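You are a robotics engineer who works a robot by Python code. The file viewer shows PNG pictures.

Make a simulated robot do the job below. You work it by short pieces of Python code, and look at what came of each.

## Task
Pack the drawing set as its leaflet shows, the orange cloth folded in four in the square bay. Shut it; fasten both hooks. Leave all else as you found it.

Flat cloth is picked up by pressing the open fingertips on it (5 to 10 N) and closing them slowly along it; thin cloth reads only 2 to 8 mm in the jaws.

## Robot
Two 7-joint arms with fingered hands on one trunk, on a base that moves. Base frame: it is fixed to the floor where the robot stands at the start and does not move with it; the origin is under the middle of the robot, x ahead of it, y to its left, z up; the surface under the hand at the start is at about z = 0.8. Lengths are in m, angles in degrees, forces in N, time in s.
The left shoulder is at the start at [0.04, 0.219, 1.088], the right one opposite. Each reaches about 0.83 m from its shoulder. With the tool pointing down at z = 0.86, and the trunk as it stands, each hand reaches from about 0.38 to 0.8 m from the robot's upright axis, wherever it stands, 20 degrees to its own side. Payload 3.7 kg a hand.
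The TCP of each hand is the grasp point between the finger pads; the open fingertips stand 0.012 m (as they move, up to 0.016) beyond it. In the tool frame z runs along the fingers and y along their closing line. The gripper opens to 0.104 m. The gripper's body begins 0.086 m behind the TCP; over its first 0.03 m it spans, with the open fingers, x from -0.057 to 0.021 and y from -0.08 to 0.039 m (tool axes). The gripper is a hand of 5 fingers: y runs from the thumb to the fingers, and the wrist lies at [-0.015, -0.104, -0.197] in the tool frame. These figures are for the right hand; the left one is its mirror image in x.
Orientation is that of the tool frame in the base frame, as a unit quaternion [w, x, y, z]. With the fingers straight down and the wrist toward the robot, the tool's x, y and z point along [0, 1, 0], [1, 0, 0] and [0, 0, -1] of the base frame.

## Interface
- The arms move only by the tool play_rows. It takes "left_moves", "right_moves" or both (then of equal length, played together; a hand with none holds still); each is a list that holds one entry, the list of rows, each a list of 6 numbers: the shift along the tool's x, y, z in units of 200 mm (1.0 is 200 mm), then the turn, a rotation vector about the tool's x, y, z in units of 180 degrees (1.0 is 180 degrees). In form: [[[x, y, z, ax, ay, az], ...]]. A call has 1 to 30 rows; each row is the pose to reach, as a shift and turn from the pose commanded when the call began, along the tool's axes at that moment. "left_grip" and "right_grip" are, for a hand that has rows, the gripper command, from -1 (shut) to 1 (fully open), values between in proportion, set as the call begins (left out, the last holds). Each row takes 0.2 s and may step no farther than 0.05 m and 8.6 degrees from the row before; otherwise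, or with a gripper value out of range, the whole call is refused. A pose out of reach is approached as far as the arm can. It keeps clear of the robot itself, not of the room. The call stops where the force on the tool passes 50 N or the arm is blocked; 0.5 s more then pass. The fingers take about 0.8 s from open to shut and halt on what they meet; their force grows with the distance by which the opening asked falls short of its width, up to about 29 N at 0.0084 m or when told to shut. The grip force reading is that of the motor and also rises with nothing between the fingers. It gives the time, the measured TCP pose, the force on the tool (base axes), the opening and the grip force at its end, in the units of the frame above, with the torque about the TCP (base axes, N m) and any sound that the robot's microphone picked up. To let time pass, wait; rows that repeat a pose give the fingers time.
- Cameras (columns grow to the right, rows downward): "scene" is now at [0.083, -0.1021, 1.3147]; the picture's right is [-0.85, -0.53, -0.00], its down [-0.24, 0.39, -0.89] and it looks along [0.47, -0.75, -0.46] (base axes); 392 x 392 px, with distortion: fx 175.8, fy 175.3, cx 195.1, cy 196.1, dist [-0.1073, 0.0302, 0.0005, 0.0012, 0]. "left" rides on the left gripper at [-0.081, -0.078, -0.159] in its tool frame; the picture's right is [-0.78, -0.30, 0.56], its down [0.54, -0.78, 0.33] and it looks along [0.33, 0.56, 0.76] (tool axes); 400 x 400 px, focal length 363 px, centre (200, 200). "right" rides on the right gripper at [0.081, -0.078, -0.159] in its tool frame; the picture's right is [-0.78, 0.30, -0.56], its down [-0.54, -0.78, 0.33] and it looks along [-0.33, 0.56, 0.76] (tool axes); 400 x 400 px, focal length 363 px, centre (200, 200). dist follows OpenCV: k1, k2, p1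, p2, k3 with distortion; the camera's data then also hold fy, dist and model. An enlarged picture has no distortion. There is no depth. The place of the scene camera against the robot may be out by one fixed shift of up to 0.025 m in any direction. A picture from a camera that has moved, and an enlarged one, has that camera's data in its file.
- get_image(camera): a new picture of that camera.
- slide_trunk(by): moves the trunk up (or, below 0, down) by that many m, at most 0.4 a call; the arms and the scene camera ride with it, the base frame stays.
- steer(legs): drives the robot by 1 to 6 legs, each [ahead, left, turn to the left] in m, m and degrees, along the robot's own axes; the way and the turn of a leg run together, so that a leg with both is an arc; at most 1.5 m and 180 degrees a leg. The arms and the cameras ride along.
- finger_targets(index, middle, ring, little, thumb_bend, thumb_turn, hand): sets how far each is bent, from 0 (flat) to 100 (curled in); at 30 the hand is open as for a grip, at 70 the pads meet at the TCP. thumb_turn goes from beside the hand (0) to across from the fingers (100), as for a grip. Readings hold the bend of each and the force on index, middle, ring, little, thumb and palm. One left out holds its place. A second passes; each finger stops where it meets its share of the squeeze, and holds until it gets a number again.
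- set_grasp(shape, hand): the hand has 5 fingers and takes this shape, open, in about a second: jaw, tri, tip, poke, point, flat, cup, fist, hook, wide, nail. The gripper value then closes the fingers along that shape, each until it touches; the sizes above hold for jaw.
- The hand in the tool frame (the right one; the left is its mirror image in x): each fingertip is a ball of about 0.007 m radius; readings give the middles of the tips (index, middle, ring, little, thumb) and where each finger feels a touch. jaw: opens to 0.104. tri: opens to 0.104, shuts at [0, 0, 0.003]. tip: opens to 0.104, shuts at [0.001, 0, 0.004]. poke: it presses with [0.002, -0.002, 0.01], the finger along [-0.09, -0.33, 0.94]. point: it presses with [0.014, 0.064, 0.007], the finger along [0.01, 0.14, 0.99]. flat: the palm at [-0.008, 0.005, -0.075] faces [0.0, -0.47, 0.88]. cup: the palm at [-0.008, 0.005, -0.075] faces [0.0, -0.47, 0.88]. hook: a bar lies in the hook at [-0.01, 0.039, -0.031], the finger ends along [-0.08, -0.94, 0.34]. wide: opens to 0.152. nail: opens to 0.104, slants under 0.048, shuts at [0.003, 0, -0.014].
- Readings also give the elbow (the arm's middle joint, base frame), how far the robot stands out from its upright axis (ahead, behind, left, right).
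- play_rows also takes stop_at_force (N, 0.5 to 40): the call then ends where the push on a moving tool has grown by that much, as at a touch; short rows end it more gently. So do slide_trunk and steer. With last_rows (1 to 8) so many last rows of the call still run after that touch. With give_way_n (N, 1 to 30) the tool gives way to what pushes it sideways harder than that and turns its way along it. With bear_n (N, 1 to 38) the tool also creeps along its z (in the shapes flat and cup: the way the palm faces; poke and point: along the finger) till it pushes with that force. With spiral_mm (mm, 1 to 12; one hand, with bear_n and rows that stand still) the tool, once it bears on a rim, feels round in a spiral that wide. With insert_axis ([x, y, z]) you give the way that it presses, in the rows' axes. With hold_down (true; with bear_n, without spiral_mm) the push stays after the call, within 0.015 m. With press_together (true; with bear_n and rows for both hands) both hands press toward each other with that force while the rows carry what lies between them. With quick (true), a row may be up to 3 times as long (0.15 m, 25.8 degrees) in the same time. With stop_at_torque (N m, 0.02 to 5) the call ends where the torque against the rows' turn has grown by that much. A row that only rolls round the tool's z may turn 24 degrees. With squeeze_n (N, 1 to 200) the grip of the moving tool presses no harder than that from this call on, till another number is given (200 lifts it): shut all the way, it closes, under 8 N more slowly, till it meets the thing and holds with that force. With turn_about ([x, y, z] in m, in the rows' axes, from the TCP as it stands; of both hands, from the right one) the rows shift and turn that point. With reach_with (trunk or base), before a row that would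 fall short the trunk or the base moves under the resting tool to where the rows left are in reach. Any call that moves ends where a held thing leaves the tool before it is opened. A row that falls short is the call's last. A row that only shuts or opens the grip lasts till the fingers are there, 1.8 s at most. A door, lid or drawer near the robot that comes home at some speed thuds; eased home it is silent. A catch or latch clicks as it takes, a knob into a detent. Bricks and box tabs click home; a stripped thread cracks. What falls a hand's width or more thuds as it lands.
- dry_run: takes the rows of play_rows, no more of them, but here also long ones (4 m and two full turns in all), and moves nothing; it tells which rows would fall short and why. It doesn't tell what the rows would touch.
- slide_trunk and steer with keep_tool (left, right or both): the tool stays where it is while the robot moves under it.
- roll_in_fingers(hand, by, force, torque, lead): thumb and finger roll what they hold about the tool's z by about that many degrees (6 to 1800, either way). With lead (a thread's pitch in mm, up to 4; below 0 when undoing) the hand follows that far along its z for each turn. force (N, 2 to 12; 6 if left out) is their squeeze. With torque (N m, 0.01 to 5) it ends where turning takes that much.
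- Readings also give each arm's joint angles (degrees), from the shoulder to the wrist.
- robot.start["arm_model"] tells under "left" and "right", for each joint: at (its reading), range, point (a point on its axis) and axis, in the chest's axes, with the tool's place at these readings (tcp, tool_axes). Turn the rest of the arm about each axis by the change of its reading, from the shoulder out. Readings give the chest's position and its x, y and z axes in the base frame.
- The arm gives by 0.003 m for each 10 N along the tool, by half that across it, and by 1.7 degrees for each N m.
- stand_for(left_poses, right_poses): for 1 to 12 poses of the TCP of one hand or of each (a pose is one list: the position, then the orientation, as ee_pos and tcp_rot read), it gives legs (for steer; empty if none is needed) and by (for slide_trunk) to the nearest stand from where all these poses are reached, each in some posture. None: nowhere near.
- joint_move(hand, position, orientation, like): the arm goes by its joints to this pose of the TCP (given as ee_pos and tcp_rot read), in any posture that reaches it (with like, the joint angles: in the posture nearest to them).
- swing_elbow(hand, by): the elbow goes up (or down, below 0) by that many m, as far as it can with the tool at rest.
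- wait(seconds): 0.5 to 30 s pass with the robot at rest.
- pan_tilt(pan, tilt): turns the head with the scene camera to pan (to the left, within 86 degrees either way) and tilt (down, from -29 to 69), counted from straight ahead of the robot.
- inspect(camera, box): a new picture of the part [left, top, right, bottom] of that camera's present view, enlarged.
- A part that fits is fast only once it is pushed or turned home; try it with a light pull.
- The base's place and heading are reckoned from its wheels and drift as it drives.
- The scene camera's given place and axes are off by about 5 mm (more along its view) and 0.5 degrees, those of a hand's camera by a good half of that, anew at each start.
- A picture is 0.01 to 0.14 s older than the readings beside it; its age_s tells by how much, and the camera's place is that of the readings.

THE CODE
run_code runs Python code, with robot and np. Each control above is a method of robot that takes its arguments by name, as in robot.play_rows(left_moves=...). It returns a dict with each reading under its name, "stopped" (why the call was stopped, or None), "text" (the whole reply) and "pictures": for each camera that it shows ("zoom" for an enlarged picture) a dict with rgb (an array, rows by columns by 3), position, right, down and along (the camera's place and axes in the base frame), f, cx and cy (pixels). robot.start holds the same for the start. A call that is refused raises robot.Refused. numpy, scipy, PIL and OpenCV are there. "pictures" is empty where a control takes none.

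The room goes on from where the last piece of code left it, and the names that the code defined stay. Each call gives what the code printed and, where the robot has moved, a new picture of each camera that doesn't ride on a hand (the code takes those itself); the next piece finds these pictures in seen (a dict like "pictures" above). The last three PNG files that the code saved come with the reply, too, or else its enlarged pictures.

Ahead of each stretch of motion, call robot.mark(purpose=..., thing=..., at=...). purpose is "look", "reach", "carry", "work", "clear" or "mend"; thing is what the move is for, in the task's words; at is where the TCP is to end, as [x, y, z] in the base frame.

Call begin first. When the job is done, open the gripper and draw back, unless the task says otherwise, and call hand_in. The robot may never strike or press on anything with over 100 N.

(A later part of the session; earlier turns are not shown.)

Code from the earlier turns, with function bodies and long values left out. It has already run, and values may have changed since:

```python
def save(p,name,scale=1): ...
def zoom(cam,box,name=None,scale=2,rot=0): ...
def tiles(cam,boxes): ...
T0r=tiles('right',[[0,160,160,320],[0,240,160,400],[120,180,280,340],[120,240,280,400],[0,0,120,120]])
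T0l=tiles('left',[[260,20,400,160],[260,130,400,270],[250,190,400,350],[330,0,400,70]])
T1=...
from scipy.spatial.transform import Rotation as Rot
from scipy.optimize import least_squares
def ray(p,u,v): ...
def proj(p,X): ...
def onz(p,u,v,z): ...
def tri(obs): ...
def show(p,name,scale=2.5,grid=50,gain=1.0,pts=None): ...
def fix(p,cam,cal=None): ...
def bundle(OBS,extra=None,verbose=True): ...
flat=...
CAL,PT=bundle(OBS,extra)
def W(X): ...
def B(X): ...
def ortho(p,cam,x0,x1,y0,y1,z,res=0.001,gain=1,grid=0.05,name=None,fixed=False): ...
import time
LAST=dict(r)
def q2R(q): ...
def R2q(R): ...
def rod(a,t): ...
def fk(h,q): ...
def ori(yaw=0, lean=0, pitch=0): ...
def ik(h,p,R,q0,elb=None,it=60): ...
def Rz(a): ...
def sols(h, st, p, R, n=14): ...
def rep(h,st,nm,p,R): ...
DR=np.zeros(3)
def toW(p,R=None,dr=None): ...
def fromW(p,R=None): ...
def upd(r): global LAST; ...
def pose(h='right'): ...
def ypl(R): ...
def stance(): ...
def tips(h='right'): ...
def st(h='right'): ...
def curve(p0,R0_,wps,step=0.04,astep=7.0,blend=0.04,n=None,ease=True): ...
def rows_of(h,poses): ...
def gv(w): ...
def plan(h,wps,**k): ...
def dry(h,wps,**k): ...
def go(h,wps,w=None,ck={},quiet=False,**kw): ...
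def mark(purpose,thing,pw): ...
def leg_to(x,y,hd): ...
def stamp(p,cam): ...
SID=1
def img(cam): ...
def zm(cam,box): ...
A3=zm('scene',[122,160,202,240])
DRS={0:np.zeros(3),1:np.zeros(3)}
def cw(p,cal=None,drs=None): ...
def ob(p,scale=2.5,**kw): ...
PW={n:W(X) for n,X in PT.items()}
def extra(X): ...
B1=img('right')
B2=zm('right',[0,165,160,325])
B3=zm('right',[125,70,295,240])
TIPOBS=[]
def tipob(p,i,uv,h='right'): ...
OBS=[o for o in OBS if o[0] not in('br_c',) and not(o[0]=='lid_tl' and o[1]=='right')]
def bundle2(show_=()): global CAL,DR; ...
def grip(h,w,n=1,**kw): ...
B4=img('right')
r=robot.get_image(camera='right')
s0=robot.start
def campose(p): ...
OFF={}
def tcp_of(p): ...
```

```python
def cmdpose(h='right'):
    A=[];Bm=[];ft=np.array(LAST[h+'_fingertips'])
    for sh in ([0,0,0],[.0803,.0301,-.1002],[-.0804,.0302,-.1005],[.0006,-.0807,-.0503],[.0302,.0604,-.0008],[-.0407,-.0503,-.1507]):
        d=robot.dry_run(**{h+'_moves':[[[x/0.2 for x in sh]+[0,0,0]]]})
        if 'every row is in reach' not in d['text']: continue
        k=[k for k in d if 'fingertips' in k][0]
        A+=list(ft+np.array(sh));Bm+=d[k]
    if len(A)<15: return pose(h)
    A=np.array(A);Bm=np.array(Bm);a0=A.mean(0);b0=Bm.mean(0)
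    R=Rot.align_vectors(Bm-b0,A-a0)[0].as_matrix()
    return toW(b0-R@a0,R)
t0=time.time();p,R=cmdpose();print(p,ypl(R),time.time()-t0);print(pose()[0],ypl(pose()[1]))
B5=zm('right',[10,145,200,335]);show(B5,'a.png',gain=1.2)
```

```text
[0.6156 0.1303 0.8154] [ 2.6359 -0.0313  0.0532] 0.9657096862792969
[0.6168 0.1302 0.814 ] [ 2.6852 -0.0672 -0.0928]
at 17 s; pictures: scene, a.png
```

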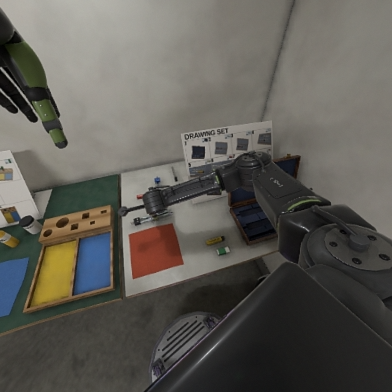

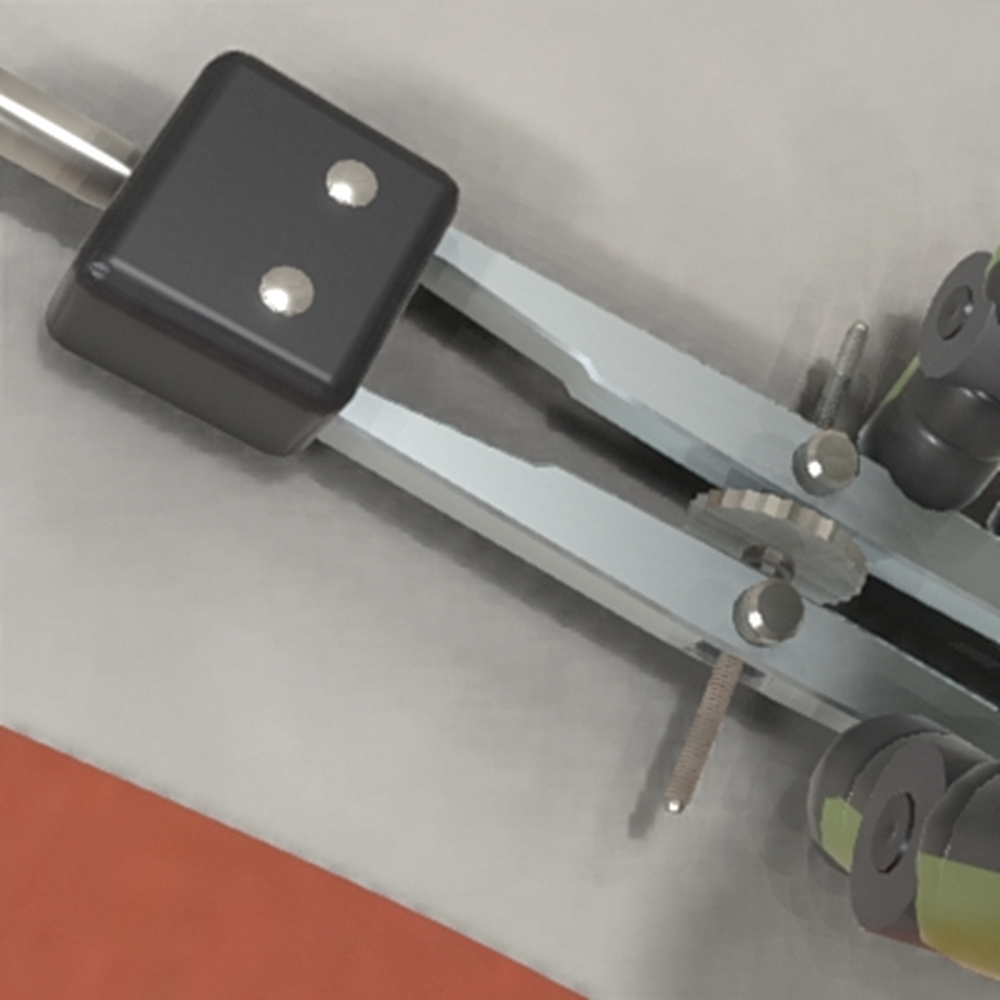

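```python
def rows_of(h,poses,base=None):
    p0,R0_=base if base is not None else cmdpose(h)
    return [[float(x) for x in np.r_[R0_.T@(p-p0)/0.2,Rot.from_matrix(R0_.T@R).as_rotvec()/np.pi]] for p,R in poses]
def plan(h,wps,**k):
    b=cmdpose(h);return rows_of(h,curve(*b,wps,**k),b)
def rel(h,d=(0,0,0),yaw=0,**kw):
    p,R=cmdpose(h);return go(h,[(p+np.array(d),Rz(yaw)@R)],**kw)
def atz(p,uv,z,scale=2.5): return onz(cw(p),uv[0]/scale,uv[1]/scale,z)
for n,uv in dict(bk_r1=(352,182),bk_r2=(287,290),bk_s1=(858,327),bk_s2=(676,805),bk_p1=(828,457),bk_p2=(770,607)).items(): print(n,atz(B5,uv,PW[n][2]),PW[n])
print([PW[n].round(4) for n in ('s1_bl','s1_br','s1_fl','s1_fr')])
wp=[([0.612,0.125,0.868],None),([0.49,-0.10,0.868],ori(0)),([0.495,-0.25,0.862],None),([0.5196,-0.299,0.845],ori(0))]
if dry('right',wp):
    mark('carry','black compass',[0.5196,-0.299,0.824])
    r=go('right',wp)
    C1=img('right');show(C1,'a.png',gain=1.6)
```

```text
bk_r1 [0.6132 0.2054 0.8196] [0.616  0.2047 0.8196]
bk_r2 [0.6013 0.2045 0.8196] [0.6039 0.2039 0.8196]
bk_s1 [0.6381 0.1545 0.8101] [0.6401 0.1526 0.8101]
bk_s2 [0.5838 0.15   0.8104] [0.585  0.1497 0.8104]
bk_p1 [0.6197 0.1532 0.8159] [0.6214 0.1519 0.8159]
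bk_p2 [0.6031 0.1517 0.8153] [0.6046 0.1509 0.8153]
[array([ 0.5309, -0.2077,  0.8138]), array([ 0.5311, -0.3744,  0.8137]), array([ 0.5021, -0.2074,  0.8138]), array([ 0.5023, -0.3748,  0.8137])]
15 rows: every row is in reach
t 20.6 stop None | right p [ 0.5198 -0.3006  0.8468] ypl [ 0.3  0.3 -0.1] F [ 0.3 -0.7 -0.1] w 0.0187 gf 10.4 ff [5.9, 4.4, 0.0, 0.0, 10.3, 0.0]
   q [55.3, 107.0, -98.4, 113.3, 30.6, -22.4, 72.6] elbow [ 0.218 -0.403  1.247] stance [ 0.05   0.101 20.624  1.205]
   extra {'right_touch': [[0.0099, 0.0107, 0.0039], [-0.0079, 0.0094, 0.0037], None, None, [0.0025, -0.014, 0.0029]], "right joints allow a turn about the tool's z of": [140.0, -10.0]}
at 21 s; pictures: scene, a.png
```

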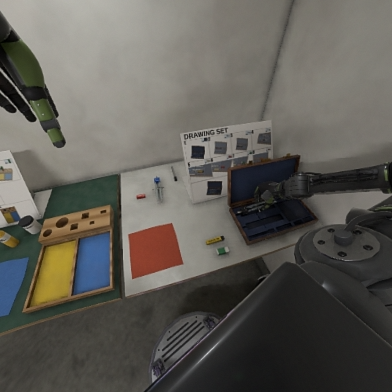

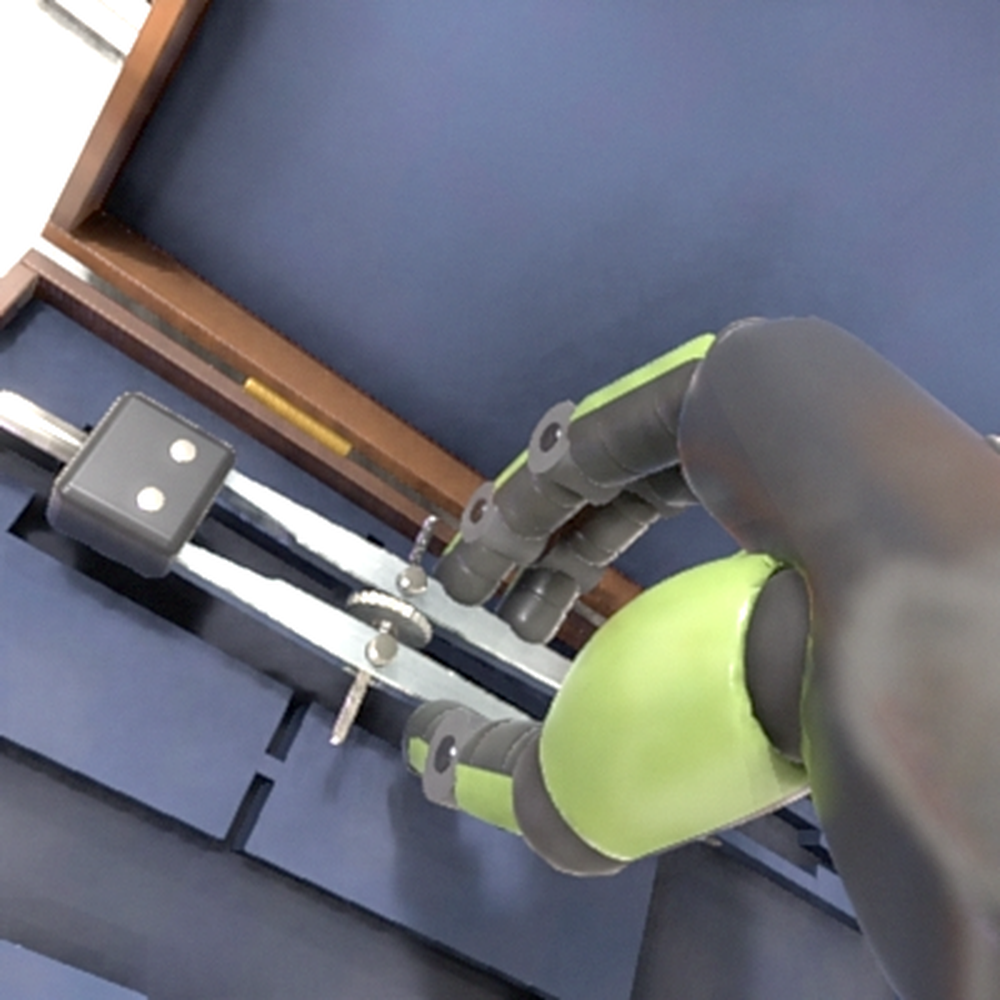

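```python
C2=zm('right',[0,140,210,350]);show(C2,'a.png',gain=1.4)
C3=zm('scene',[230,190,290,235]);show(C3,'b.png',gain=2)
```

```text
at 21 s; pictures: a.png, b.png
```

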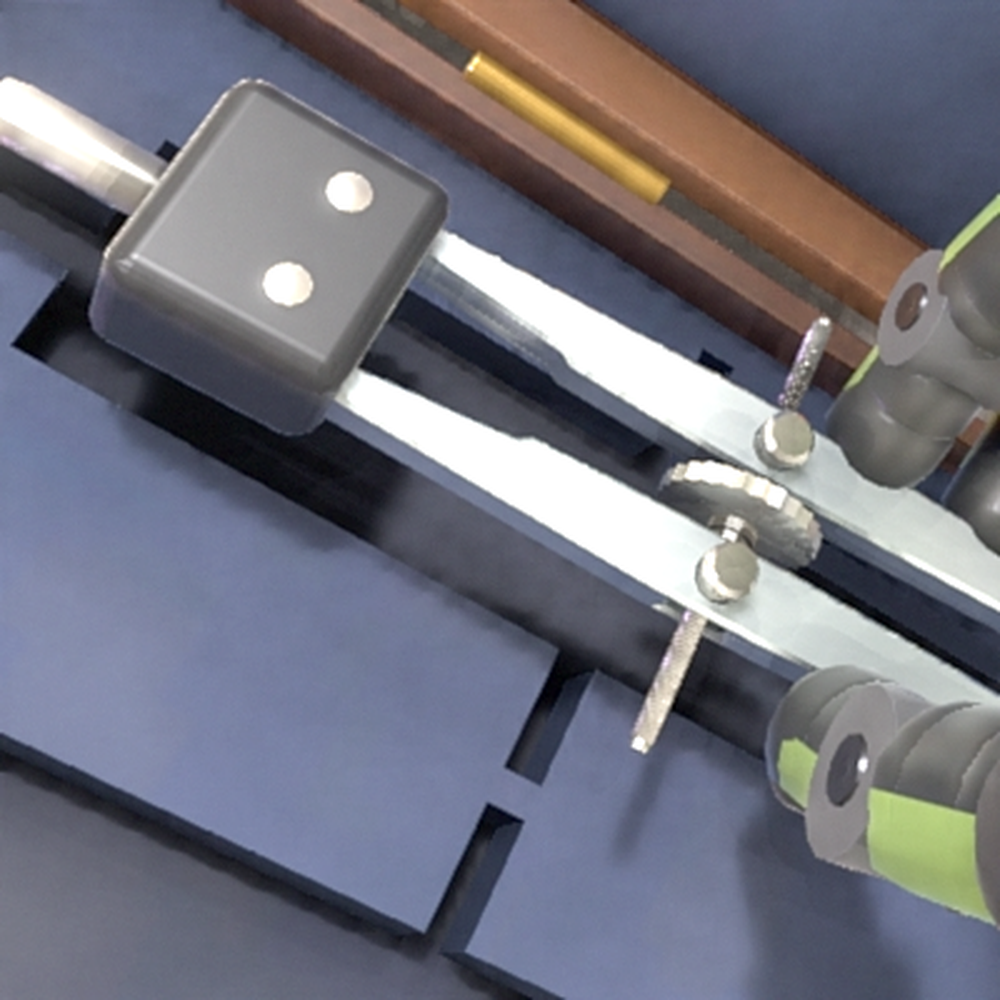

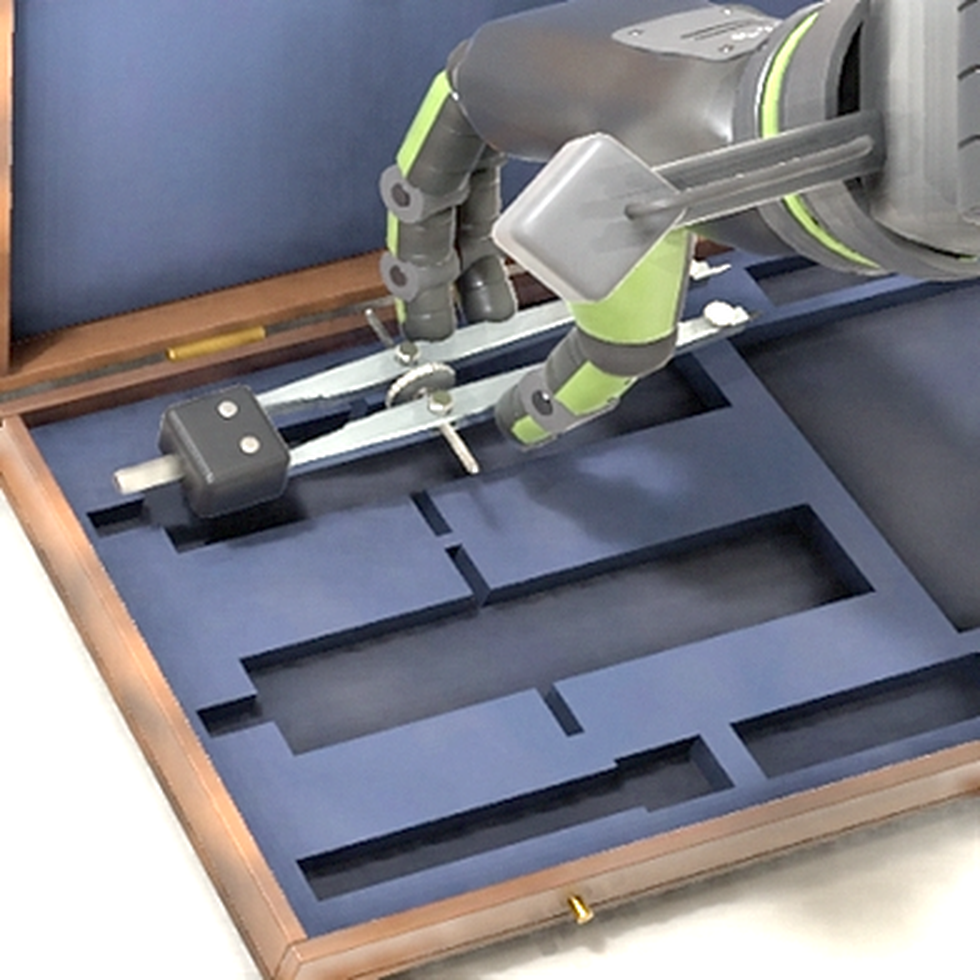

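```python
ob(C2,s1_fl=(11,345),s1_bl=(166,139),s1_xb=(706,349),x1_a=(558,649),x1_b=(596,669),x1_c=(507,768),x1_d=(541,787),x2_a=(487,802),x2_b=(523,820),x2_c=(427,934),hinge1a=(472,64),hinge1b=(661,191))
ob(T0r[1],x1_a=(286,443),x1_b=(302,459),x1_c=(233,492),x1_d=(248,507),x2_a=(217,507),x2_b=(231,522),x2_c=(159,559))
ob(C3,s1_fl=(178,555),s1_fr=(731,406),s2_bl=(239,659),s2_fl=(296,755),s2_br=(807,503),s2_fr=(875,591),bar_bl=(295,859),bar_fl=(320,900),bar_br=(697,736),bar_fr=(735,786),ld_bl=(729,724),bay_fl=(960,632),pin1=(585,914),x1_a=(408,494),x1_d=(453,531),x2_a=(444,548))
ob(C1,case_bl=(32,248))
flat+=['x1_a','x1_b','x1_c','x1_d','x2_a','x2_b','x2_c','s2_fr','s1_xb','bar_fl','bar_fr']
bundle2(['s1_bl','s1_fl','s1_br','s1_fr','x1_a','x1_b','s1_xb','case_bl','cl_br'])
# compass model about the spindle centre, x across, y toward the head
MC=dict(r1=[.006,.0531,.0094],r2=[-.006,.0531,.0094],s1=[.0276,0,0],s2=[-.0276,0,0],p1=[.0084,0,.0054],p2=[-.0084,0,.0054],k1=[.0087,-.0802,.0066],k2=[-.0087,-.0802,.0066],h=[0,.0865,0])
def fitobj(model,obs,x0,prior=None):
    def res(x):
        R=Rot.from_rotvec(x[3:]).as_matrix();out=[]
        for p,d in obs:
            q=cw(p)
            for n,uv in d.items(): out+=list((proj(q,x[:3]+R@np.array(model[n]))-np.array(uv)/2.5)/(0.5+q['f']*(0.001 if p['cam']=='scene' else 0.0005)))
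        if prior is not None: out+=list((x-x0)/prior)
        return out
    s=least_squares(res,x0,x_scale=0.001);print('fit',s.x[:3],np.degrees(s.x[3:]).round(2),'rms %.2f'%np.sqrt(np.mean(s.fun**2)));return s.x
o1=(C2,dict(r1=(350,191),r2=(288,283),s1=(822,323),s2=(641,744),p1=(787,436),p2=(729,567)))
o2=(C3,dict(r1=(228,408),r2=(248,444),s1=(368,311),s2=(474,468),p1=(407,348),p2=(439,398),k2=(720,311)))
x0=np.array([.517,-.278,.842,0,0,0])
fitobj(MC,[o1],x0);X=fitobj(MC,[o1,o2],x0);print(tips(),pose()[0],cmdpose()[0])
```

```text
rms 0.42 worst [(2.7, 'er_br', 'scene', 1), (1.7, 'pt_b', 'scene', 0), (1.7, 'br_a', 'right', 1), (1.6, 'bay_br', 'scene', 1), (1.5, 'lid_tl', 'scene', 0)]
scene [-0.001   0.0022  0.0013] [-0.3345 -0.5599 -0.1433] [0.0022 0.0097 0.0139]
left [ 0.0004 -0.0025  0.0072] [ 0.124  -0.0061  0.0484] []
right [ 0.0003  0.0029 -0.0014] [-0.1902 -0.0547  0.0494] []
DR [ 0.0007  0.0006 -0.0087]
s1_bl [ 0.5319 -0.2074  0.8131]
s1_fl [ 0.5028 -0.2074  0.813 ]
s1_br [ 0.5317 -0.374   0.8128]
s1_fr [ 0.503  -0.3743  0.8128]
x1_a [ 0.5024 -0.2744  0.8129]
x1_b [ 0.5026 -0.2796  0.8129]
s1_xb [ 0.5469 -0.275   0.8128]
case_bl [ 0.5559 -0.1783  0.8216]
cl_br [0.5669 0.0689 0.7999]
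fit [ 0.5172 -0.2795  0.8378] [-5.56  0.96 -0.19] rms 0.49
fit [ 0.5172 -0.2795  0.838 ] [-5.55  0.92 -0.18] rms 0.49
[[ 0.5355 -0.2907  0.8435]
 [ 0.5353 -0.3091  0.8427]
 [ 0.5155 -0.3251  0.9116]
 [ 0.5149 -0.3368  0.917 ]
 [ 0.4997 -0.2998  0.8431]] [ 0.5202 -0.301   0.8468] [ 0.5205 -0.2999  0.8461]
at 21 s; pictures: scene
```

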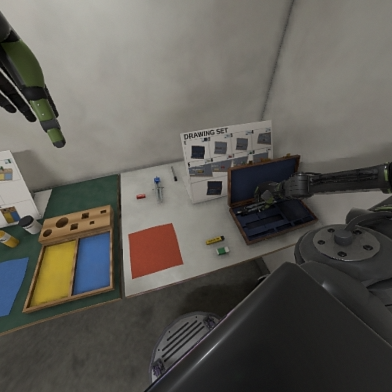

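```python
p,R=cmdpose()
r=go('right',[(p+[0,0.0019,-0.007],R),(np.r_[p[0],p[1]+0.0019,0.8235],R)],ck=dict(step=0.005,blend=0.002),stop_at_force=3)
C4=zm('right',[0,140,210,350]);show(C4,'a.png',gain=1.4)
C5=zm('scene',[230,190,290,235]);show(C5,'b.png',gain=2)
```

```text
t 22.6 stop stopped in row 7 (right hand): the force on the tool changed by as much as was asked; the commanded pose now lies on the row's line, as far along as the tool got | right p [ 0.5208 -0.2988  0.8287] ypl [ 0.2  0.2 -0.1] F [-0.  -0.4  1.4] w 0.018 gf 9.8 ff [6.3, 4.4, 0.0, 0.0, 12.0, 0.0]
   q [58.2, 104.2, -103.6, 111.1, 24.0, -22.2, 78.5] elbow [ 0.226 -0.401  1.235] stance [ 0.05   0.101 20.641  1.205]
   extra {'right_touch': [[0.0103, 0.0104, 0.0046], [-0.0089, 0.0103, 0.0044], None, None, [0.001, -0.0152, 0.0041]], "right joints allow a turn about the tool's z of": [140.0, -20.0], 'stopped in row 7 (right hand)': "the force on the tool changed by as much as was asked; the commanded pose now lies on the row's line, as far along as the tool got"}
at 23 s; pictures: scene, a.png, b.png
```

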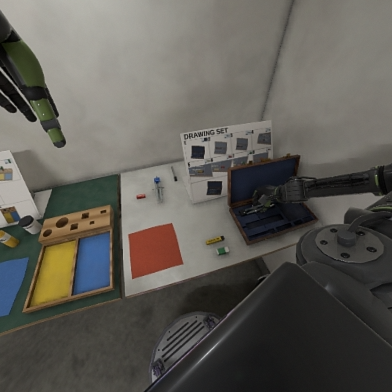

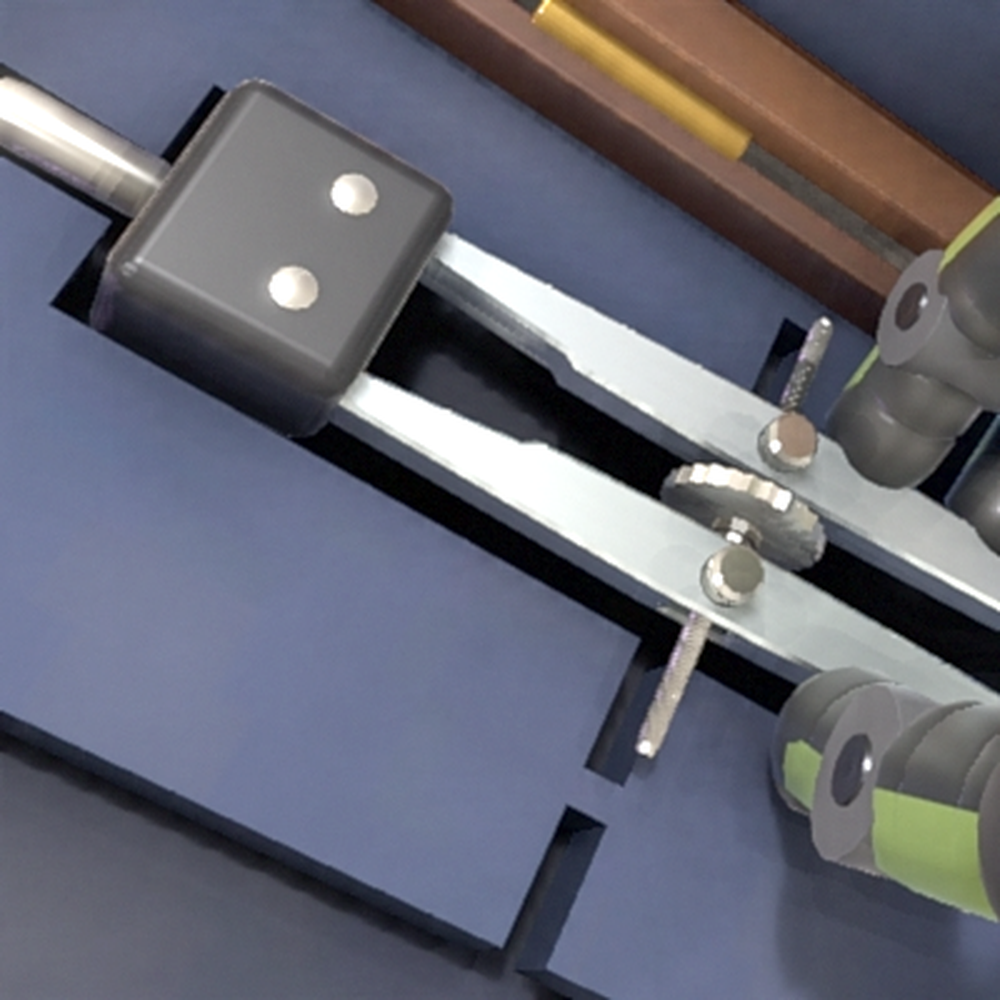

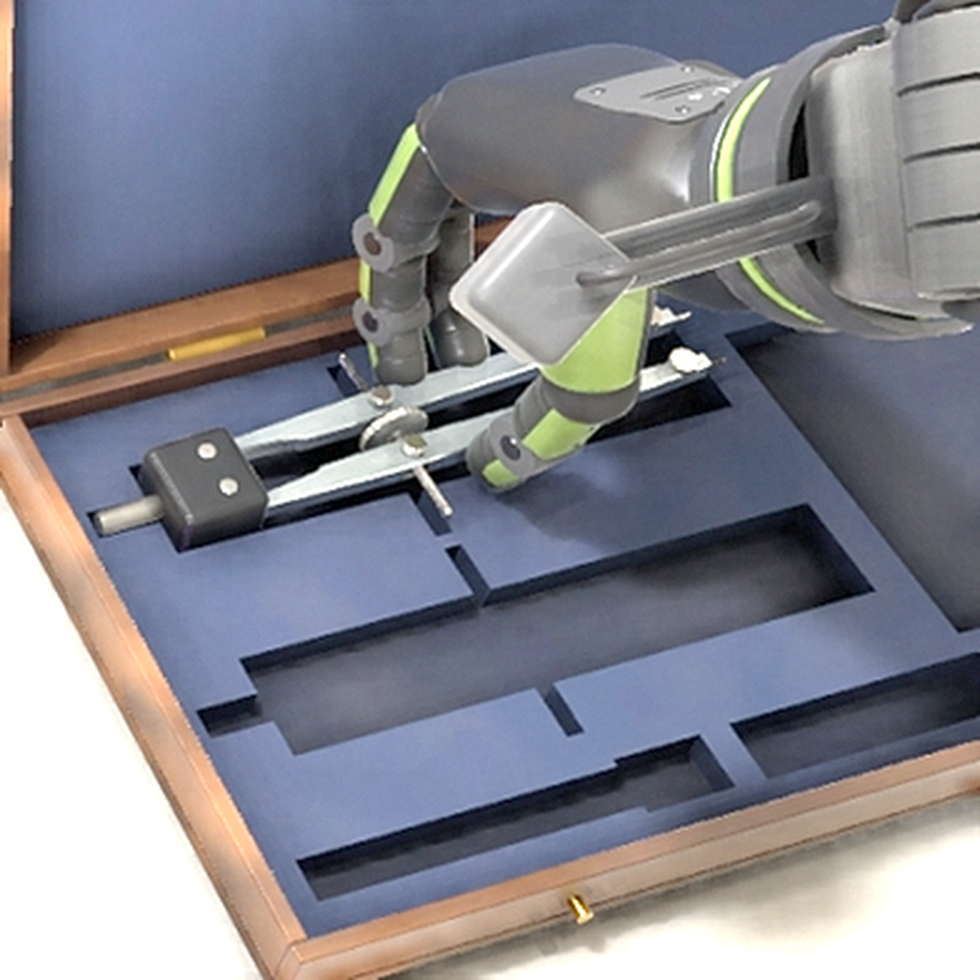

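```python
o1=(C4,dict(r1=(355,194),r2=(294,287),s1=(823,324),s2=(647,749),p1=(792,441),p2=(737,572)))
o2=(C5,dict(r1=(207,451),r2=(229,486),s1=(343,357),s2=(447,511),p1=(381,393),p2=(415,443),k2=(685,356)))
X=fitobj(MC,[o1,o2],np.array([.517,-.278,.82,0,0,0]))
for n,uv in dict(s1_fl=(50,304),s1_bl=(216,85),x1_a=(642,637),x1_c=(584,767),s1_xb=(785,317)).items(): print(n,atz(C4,uv,0.8129),PW[n])
print(tips())
```

```text
fit [ 0.5194 -0.2788  0.8179] [-4.14  1.03  0.36] rms 0.43
s1_fl [ 0.5037 -0.208   0.8129] [ 0.5028 -0.2074  0.813 ]
s1_bl [ 0.5329 -0.2081  0.8129] [ 0.5319 -0.2074  0.8131]
x1_a [ 0.5037 -0.2753  0.8129] [ 0.5024 -0.2744  0.8129]
x1_c [ 0.4887 -0.2753  0.8129] [ 0.4879 -0.275   0.8129]
s1_xb [ 0.5475 -0.2752  0.8129] [ 0.5469 -0.275   0.8128]
[[ 0.5361 -0.2886  0.8254]
 [ 0.5359 -0.3078  0.8246]
 [ 0.516  -0.3232  0.8934]
 [ 0.5155 -0.3348  0.8988]
 [ 0.5006 -0.2976  0.8256]]
at 23 s; pictures: none, as the robot has not moved
```

```python
r=rel('right',[-0.0008,0.0005,-0.0035],ck=dict(n=2))
mark('clear','black compass',[0.51,-0.295,0.87])
r=grip('right',0.030)
r=rel('right',[-0.008,0,0.045],ck=dict(step=0.025))
C6=zm('scene',[230,190,290,235]);show(C6,'b.png',gain=2)
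C7=img('right');show(C7,'a.png',gain=1.4)
```

```text
t 23.1 stop None | right p [ 0.5217 -0.2976  0.8262] ypl [ 0.2  0.4 -0. ] F [ 0.3 -2.2  6. ] w 0.018 gf 9.5 ff [7.0, 5.0, 0.0, 0.0, 16.3, 0.0]
   q [58.5, 104.1, -104.0, 111.2, 23.4, -22.4, 79.0] elbow [ 0.226 -0.401  1.235] stance [ 0.05   0.101 20.641  1.205]
   extra {'right_touch': [[0.0089, 0.0105, 0.0054], [-0.0096, 0.0111, 0.0038], None, None, [0.0015, -0.016, 0.0058]], "right joints allow a turn about the tool's z of": [140.0, -20.0]}
t 25.2 stop None | right p [ 0.5207 -0.2981  0.8278] ypl [0.3 0.2 0.1] F [-2.6  0.2  1.9] w 0.0312 gf 0.0 ff [0.2, 2.9, 0.1, 0.1, 0.2, 0.0]
   q [58.4, 104.2, -104.0, 111.3, 23.5, -22.3, 79.0] elbow [ 0.227 -0.403  1.235] stance [ 0.05   0.101 20.641  1.206]
   extra {'left_mean force': [0.04, -0.11, -0.09], 'right_mean force': [-0.93, 0.45, 1.72], 'right_touch': [None, [-0.0087, 0.0413, -0.0025], None, None, None], "right joints allow a turn about the tool's z of": [140.0, -20.0]}
   tips [[0.0096, 0.0213, 0.0039], [-0.0083, 0.0206, 0.0031], [-0.0245, -0.005, -0.0646], [-0.0362, -0.0056, -0.07], [-0.0008, -0.0262, 0.0041]]
t 26.5 stop None | right p [ 0.512  -0.2968  0.8689] ypl [0.3 0.2 0.1] F [0.3 0.6 0.1] w 0.0309 gf 0.0 ff [0.0, 0.1, 0.0, 0.0, 0.0, 0.2]
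   q [52.8, 110.4, -94.1, 117.1, 34.2, -23.7, 69.9] elbow [ 0.205 -0.399  1.264] stance [ 0.05   0.101 20.641  1.207]
   extra {"right joints allow a turn about the tool's z of": [130.0, -320.0]}
at 26 s; pictures: scene, b.png, a.png
```

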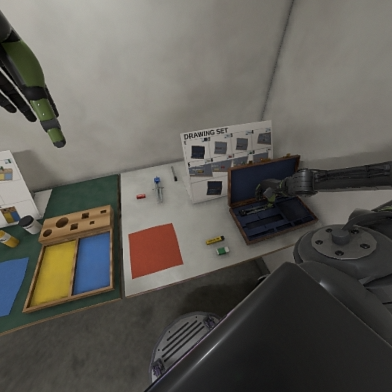

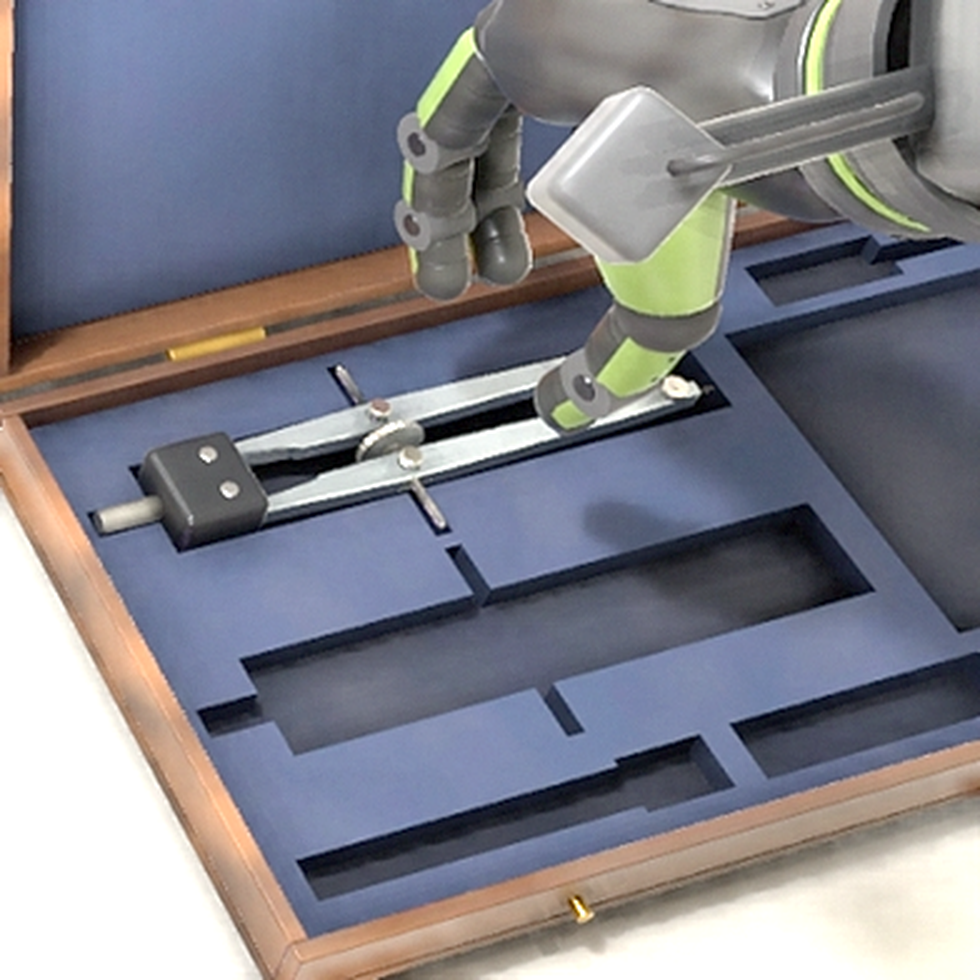

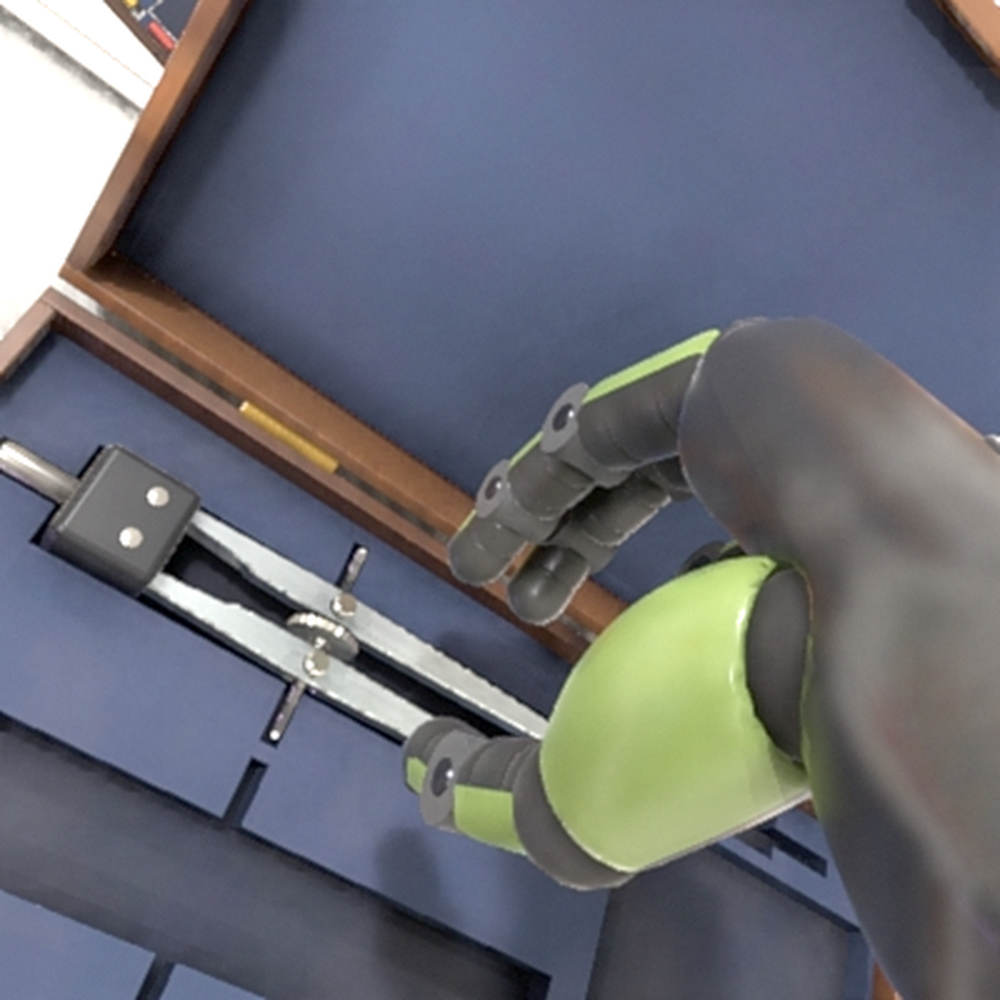

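```python
def dry_at(h,S,poses):
    s=stance();M=Rz(s[2]-S[2])
    ps=[(M@(np.array(p,float)-[S[0],S[1],S[3]])+[s[0],s[1],s[3]],M@R) for p,R in poses]
    d=robot.dry_run(**{h+'_moves':[rows_of(h,ps)]});return d['text'].split('\n')[0][:400]
seqA=[([0.50,-0.05,0.90],ori(-20)),([0.738,0.09,0.87],ori(-92)),([0.738,0.09,0.815],ori(-92)),([0.70,0.09,0.87],ori(-92)),([0.46,-0.05,0.87],ori(-10)),([0.456,-0.30,0.86],ori(0)),([0.456,-0.30,0.825],ori(0))]
seqB=[([0.50,-0.05,0.90],ori(-20)),([0.70,0.08,0.88],ori(-90)),([0.85,0.0,0.86],ori(-92)),([0.85,0.0,0.812],ori(-92)),([0.70,0.08,0.88],ori(-92)),([0.46,-0.05,0.87],ori(-10)),([0.41,-0.26,0.86],ori(0)),([0.41,-0.26,0.825],ori(0))]
for S in [(0.15,0.22,30,1.207),(0.17,0.25,32,1.207),(0.16,0.2,38,1.207),(0.15,0.30,25,1.207)]:
    print(S);print('  ',dry_at('right',S,seqA));print('  ',dry_at('right',S,seqB))
for n in ('bu_r1','bu_r2','bu_s1','bu_s2','bu_k1','bu_k2','br_a','br_b'): print(n,PW[n])
print(atz(A3,(657,268),0.8),atz(A3,(684,263),0.8))
```

```text
(0.15, 0.22, 30, 1.207)
   right hand would fall short: row 1, 2, 5, 6, 7 (row 1: joint 4 at its end (1 is at the shoulder); short by 0.065 m and 10.0 degrees; another posture of the arm reaches the last pose; with reach_with the robot looks for a place from which the rows are in reach)
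   right hand would fall short: row 1, 2, 6, 7, 8 (row 1: joint 4 at its end (1 is at the shoulder); short by 0.065 m and 10.0 degrees; another posture of the arm reaches the last pose; with reach_with the robot looks for a place from which the rows are in reach)
(0.17, 0.25, 32, 1.207)
   right hand would fall short: row 1, 2, 5, 6, 7 (row 1: joint 4 at its end (1 is at the shoulder); short by 0.071 m and 11.0 degrees; another posture of the arm reaches the last pose; with reach_with the robot looks for a place from which the rows are in reach)
   right hand would fall short: row 1, 2, 6, 7, 8 (row 1: joint 4 at its end (1 is at the shoulder); short by 0.071 m and 11.0 degrees; another posture of the arm reaches the last pose; with reach_with the robot looks for a place from which the rows are in reach)
(0.16, 0.2, 38, 1.207)
   right hand would fall short: row 1, 2, 5, 6, 7 (row 1: joint 4 at its end (1 is at the shoulder); short by 0.098 m and 16.0 degrees; another posture of the arm reaches the last pose; with reach_with the robot looks for a place from which the rows are in reach)
   right hand would fall short: row 1, 2, 6, 7, 8 (row 1: joint 4 at its end (1 is at the shoulder); short by 0.098 m and 16.0 degrees; another posture of the arm reaches the last pose; with reach_with the robot looks for a place from which the rows are in reach)
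(0.15, 0.3, 25, 1.207)
   right hand would fall short: row 1, 2, 5, 6 (row 1: joint 4 at its end (1 is at the shoulder); short by 0.016 m and 3.0 degrees; another posture of the arm reaches the last pose; with reach_with the robot looks for a place from which the rows are in reach)
   right hand would fall short: row 1, 2, 6, 7 (row 1: joint 4 at its end (1 is at the shoulder); short by 0.016 m and 3.0 degrees; another posture of the arm reaches the last pose; with reach_with the robot looks for a place from which the rows are in reach)
bu_r1 [0.8242 0.0957 0.8177]
bu_r2 [0.8235 0.0838 0.8176]
bu_s1 [0.7724 0.1201 0.8085]
bu_s2 [0.7686 0.065  0.8091]
bu_k1 [0.6922 0.106  0.8135]
bu_k2 [0.6903 0.0886 0.8148]
br_a [0.9146 0.0006 0.8076]
br_b [ 0.9123 -0.0075  0.8093]
[0.8039 0.0041 0.8   ] [ 0.8035 -0.0074  0.8   ]
at 26 s; pictures: scene
```

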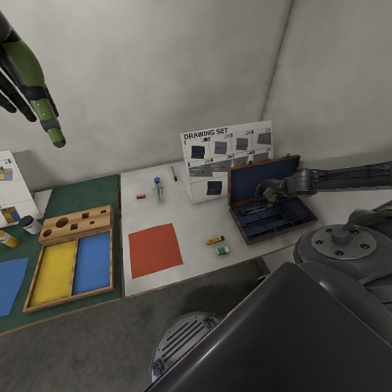

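```python
seqA=[([0.58,0.0,0.87],ori(-10)),([0.68,0.08,0.87],ori(-60)),([0.746,0.094,0.86],ori(-94)),([0.746,0.094,0.815],ori(-94)),([0.72,0.09,0.87],ori(-92)),([0.57,0.03,0.87],ori(-30)),([0.47,-0.14,0.86],ori(0)),([0.456,-0.30,0.85],ori(0)),([0.456,-0.30,0.825],ori(0))]
seqB=[([0.58,0.0,0.87],ori(-10)),([0.70,0.09,0.88],ori(-70)),([0.845,0.0,0.86],ori(-92)),([0.845,0.0,0.812],ori(-92)),([0.72,0.09,0.88],ori(-92)),([0.58,0.03,0.87],ori(-30)),([0.47,-0.14,0.86],ori(0)),([0.41,-0.26,0.85],ori(0)),([0.41,-0.26,0.825],ori(0))]
for S in [(0.12,0.24,20,1.207),(0.12,0.30,20,1.207),(0.16,0.28,25,1.207),(0.17,0.33,20,1.207),(0.17,0.36,22,1.18)]:
    print(S);print('  ',dry_at('right',S,seqA));print('  ',dry_at('right',S,seqB))
```

```text
(0.12, 0.24, 20, 1.207)
   every row is in reach
   right hand would fall short: row 3, 4 (row 3: the arm is stretched; short by 0.008 m and 1.0 degrees; another posture of the arm reaches the last pose; with reach_with the robot looks for a place from which the rows are in reach)
(0.12, 0.3, 20, 1.207)
   every row is in reach
   right hand would fall short: row 3, 4 (row 3: the arm is stretched; short by 0.006 m and 1.0 degrees; another posture of the arm reaches the last pose; with reach_with the robot looks for a place from which the rows are in reach)
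(0.16, 0.28, 25, 1.207)
   right hand would fall short: row 7 (row 7: joint 4 at its end (1 is at the shoulder); short by 0.193 m and 30.0 degrees; another posture of the arm reaches the last pose; with reach_with the robot looks for a place from which the rows are in reach)
   every row is in reach
(0.17, 0.33, 20, 1.207)
   every row is in reach
   every row is in reach
(0.17, 0.36, 22, 1.18)
   every row is in reach
   every row is in reach
at 26 s; pictures: scene
```

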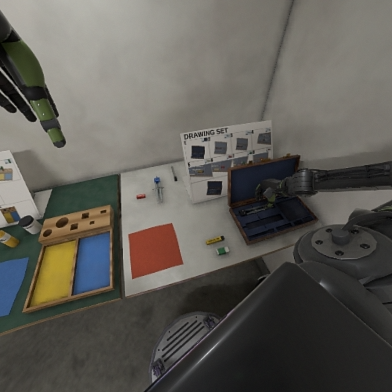

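```python
S3=(0.15,0.31,20.6,1.207)
print(dry_at('right',S3,seqA));print(dry_at('right',S3,seqB))
def drive(x,y,hd,**kw):
    global SID,DR
    r=upd(robot.steer(legs=[leg_to(x,y,hd)],**kw));DRS[SID+1]=DRS[SID].copy();SID+=1;st();return r
wp=[([0.49,-0.2,0.875],ori(0)),([0.545,-0.07,0.885],ori(-35))]
if dry('right',wp):
    mark('reach','blue compass',[0.746,0.094,0.815])
    r=go('right',wp,w=0.046)
    r=drive(*S3[:3])
    r=upd(robot.pan_tilt(pan=-50,tilt=48))
    D1=img('scene');show(D1,'a.png')
    D2=img('right');show(D2,'b.png')
```

```text
every row is in reach
every row is in reach
9 rows: every row is in reach
t 28.8 stop None | right p [ 0.5441 -0.0698  0.8854] ypl [-35.1   0.3   0. ] F [-1.3 -0.4  0.3] w 0.0454 gf 0.0 ff [0.0, 0.1, 0.1, 0.0, 0.0, 0.0]
   q [68.1, 65.1, -90.6, 125.8, 38.0, -97.7, 119.4] elbow [ 0.396 -0.298  1.147] stance [ 0.05   0.101 20.641  1.204]
   extra {"right joints allow a turn about the tool's z of": [60.0, -80.0]}
t 31.1 stop None | right p [0.646  0.1376 0.8852] ypl [-34.9   0.3   0. ] F [ 0.8 -0.2 -0.1] w 0.0454 gf 0.0 ff [0.0, 0.1, 0.0, 0.1, 0.1, 0.0]
   q [68.1, 65.3, -90.6, 125.8, 37.9, -97.5, 119.3] elbow [ 0.499 -0.1    1.144] stance [ 0.149  0.305 20.841  1.203]
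at 32 s; pictures: scene, a.png, b.png
```

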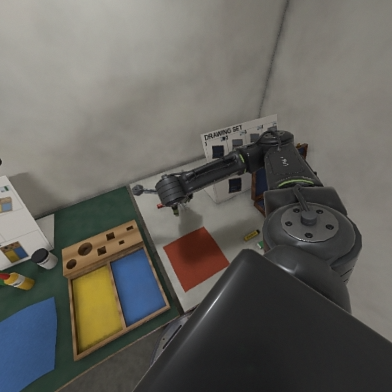

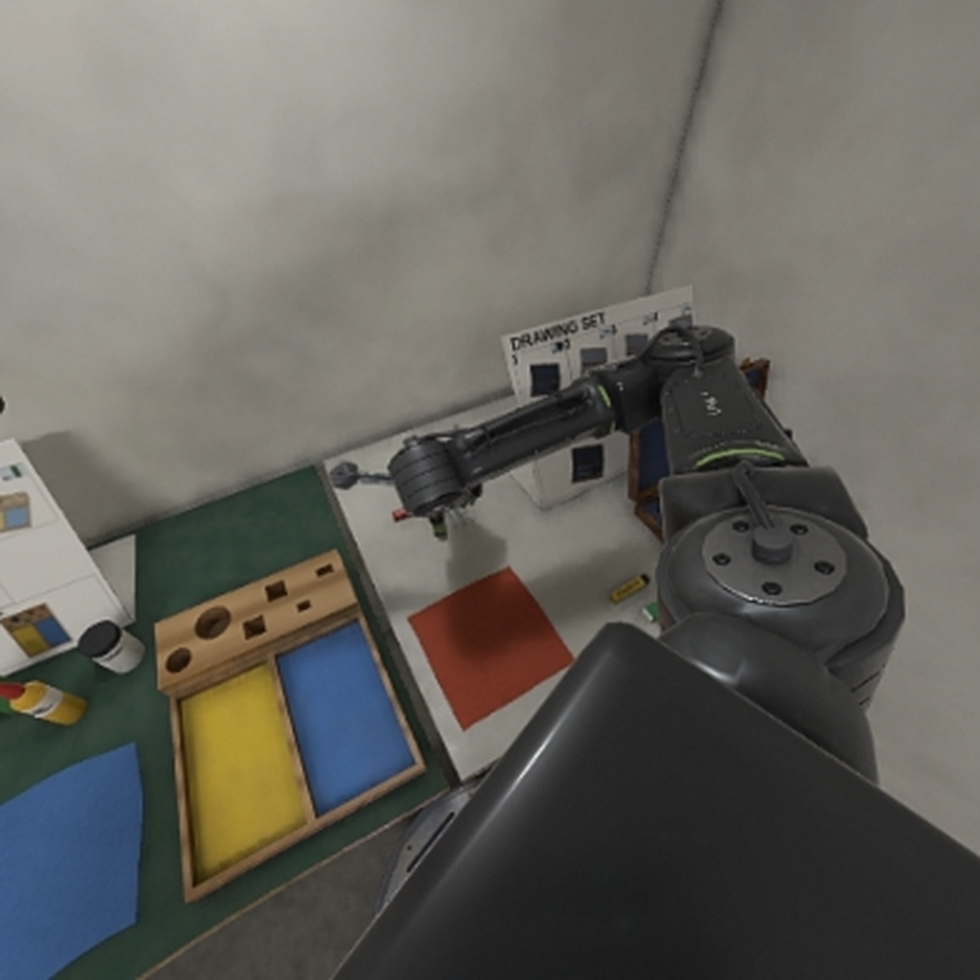

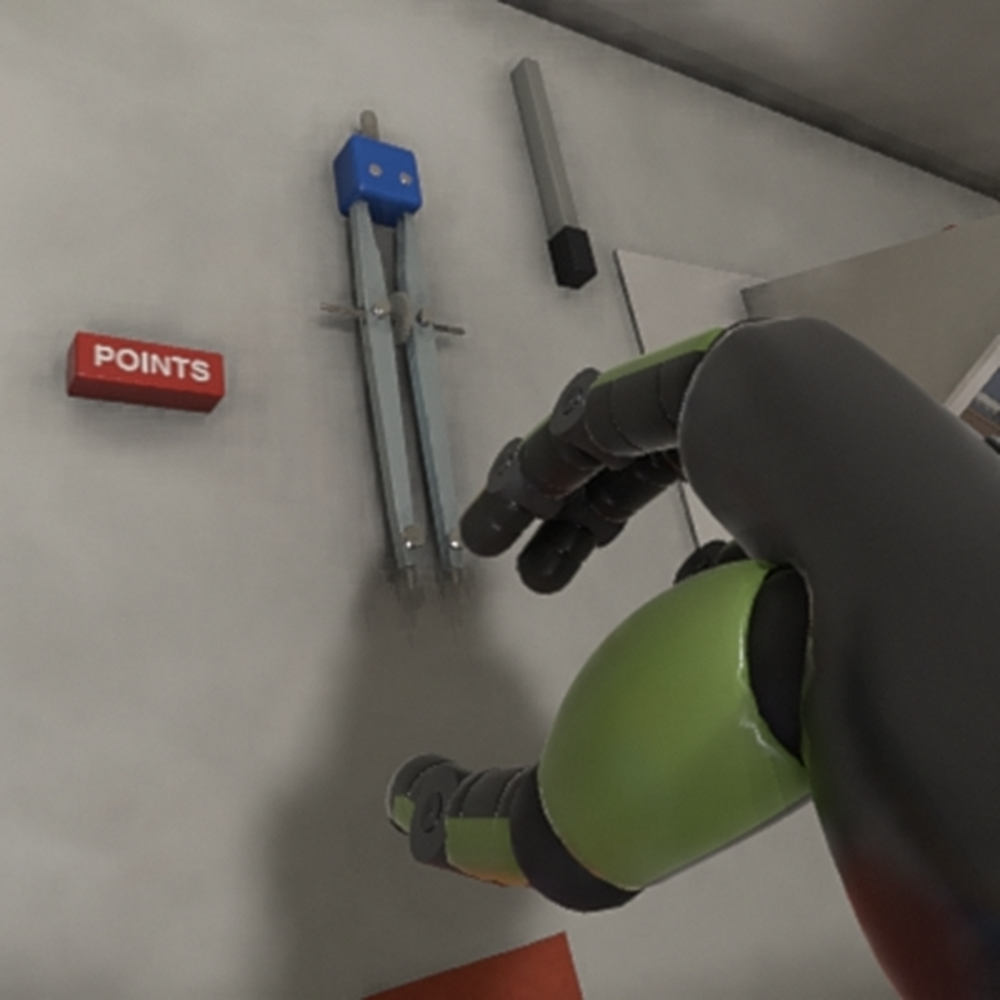

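```python
D3=zm('right',[330,55,400,125]);show(D3,'a.png',gain=1.3)
D4=zm('right',[115,15,255,155]);show(D4,'b.png',gain=1.3)
print(atz(D2,(948,228),0.808))
```

```text
[ 0.899  -0.3595  0.808 ]
at 32 s; pictures: a.png, b.png
```

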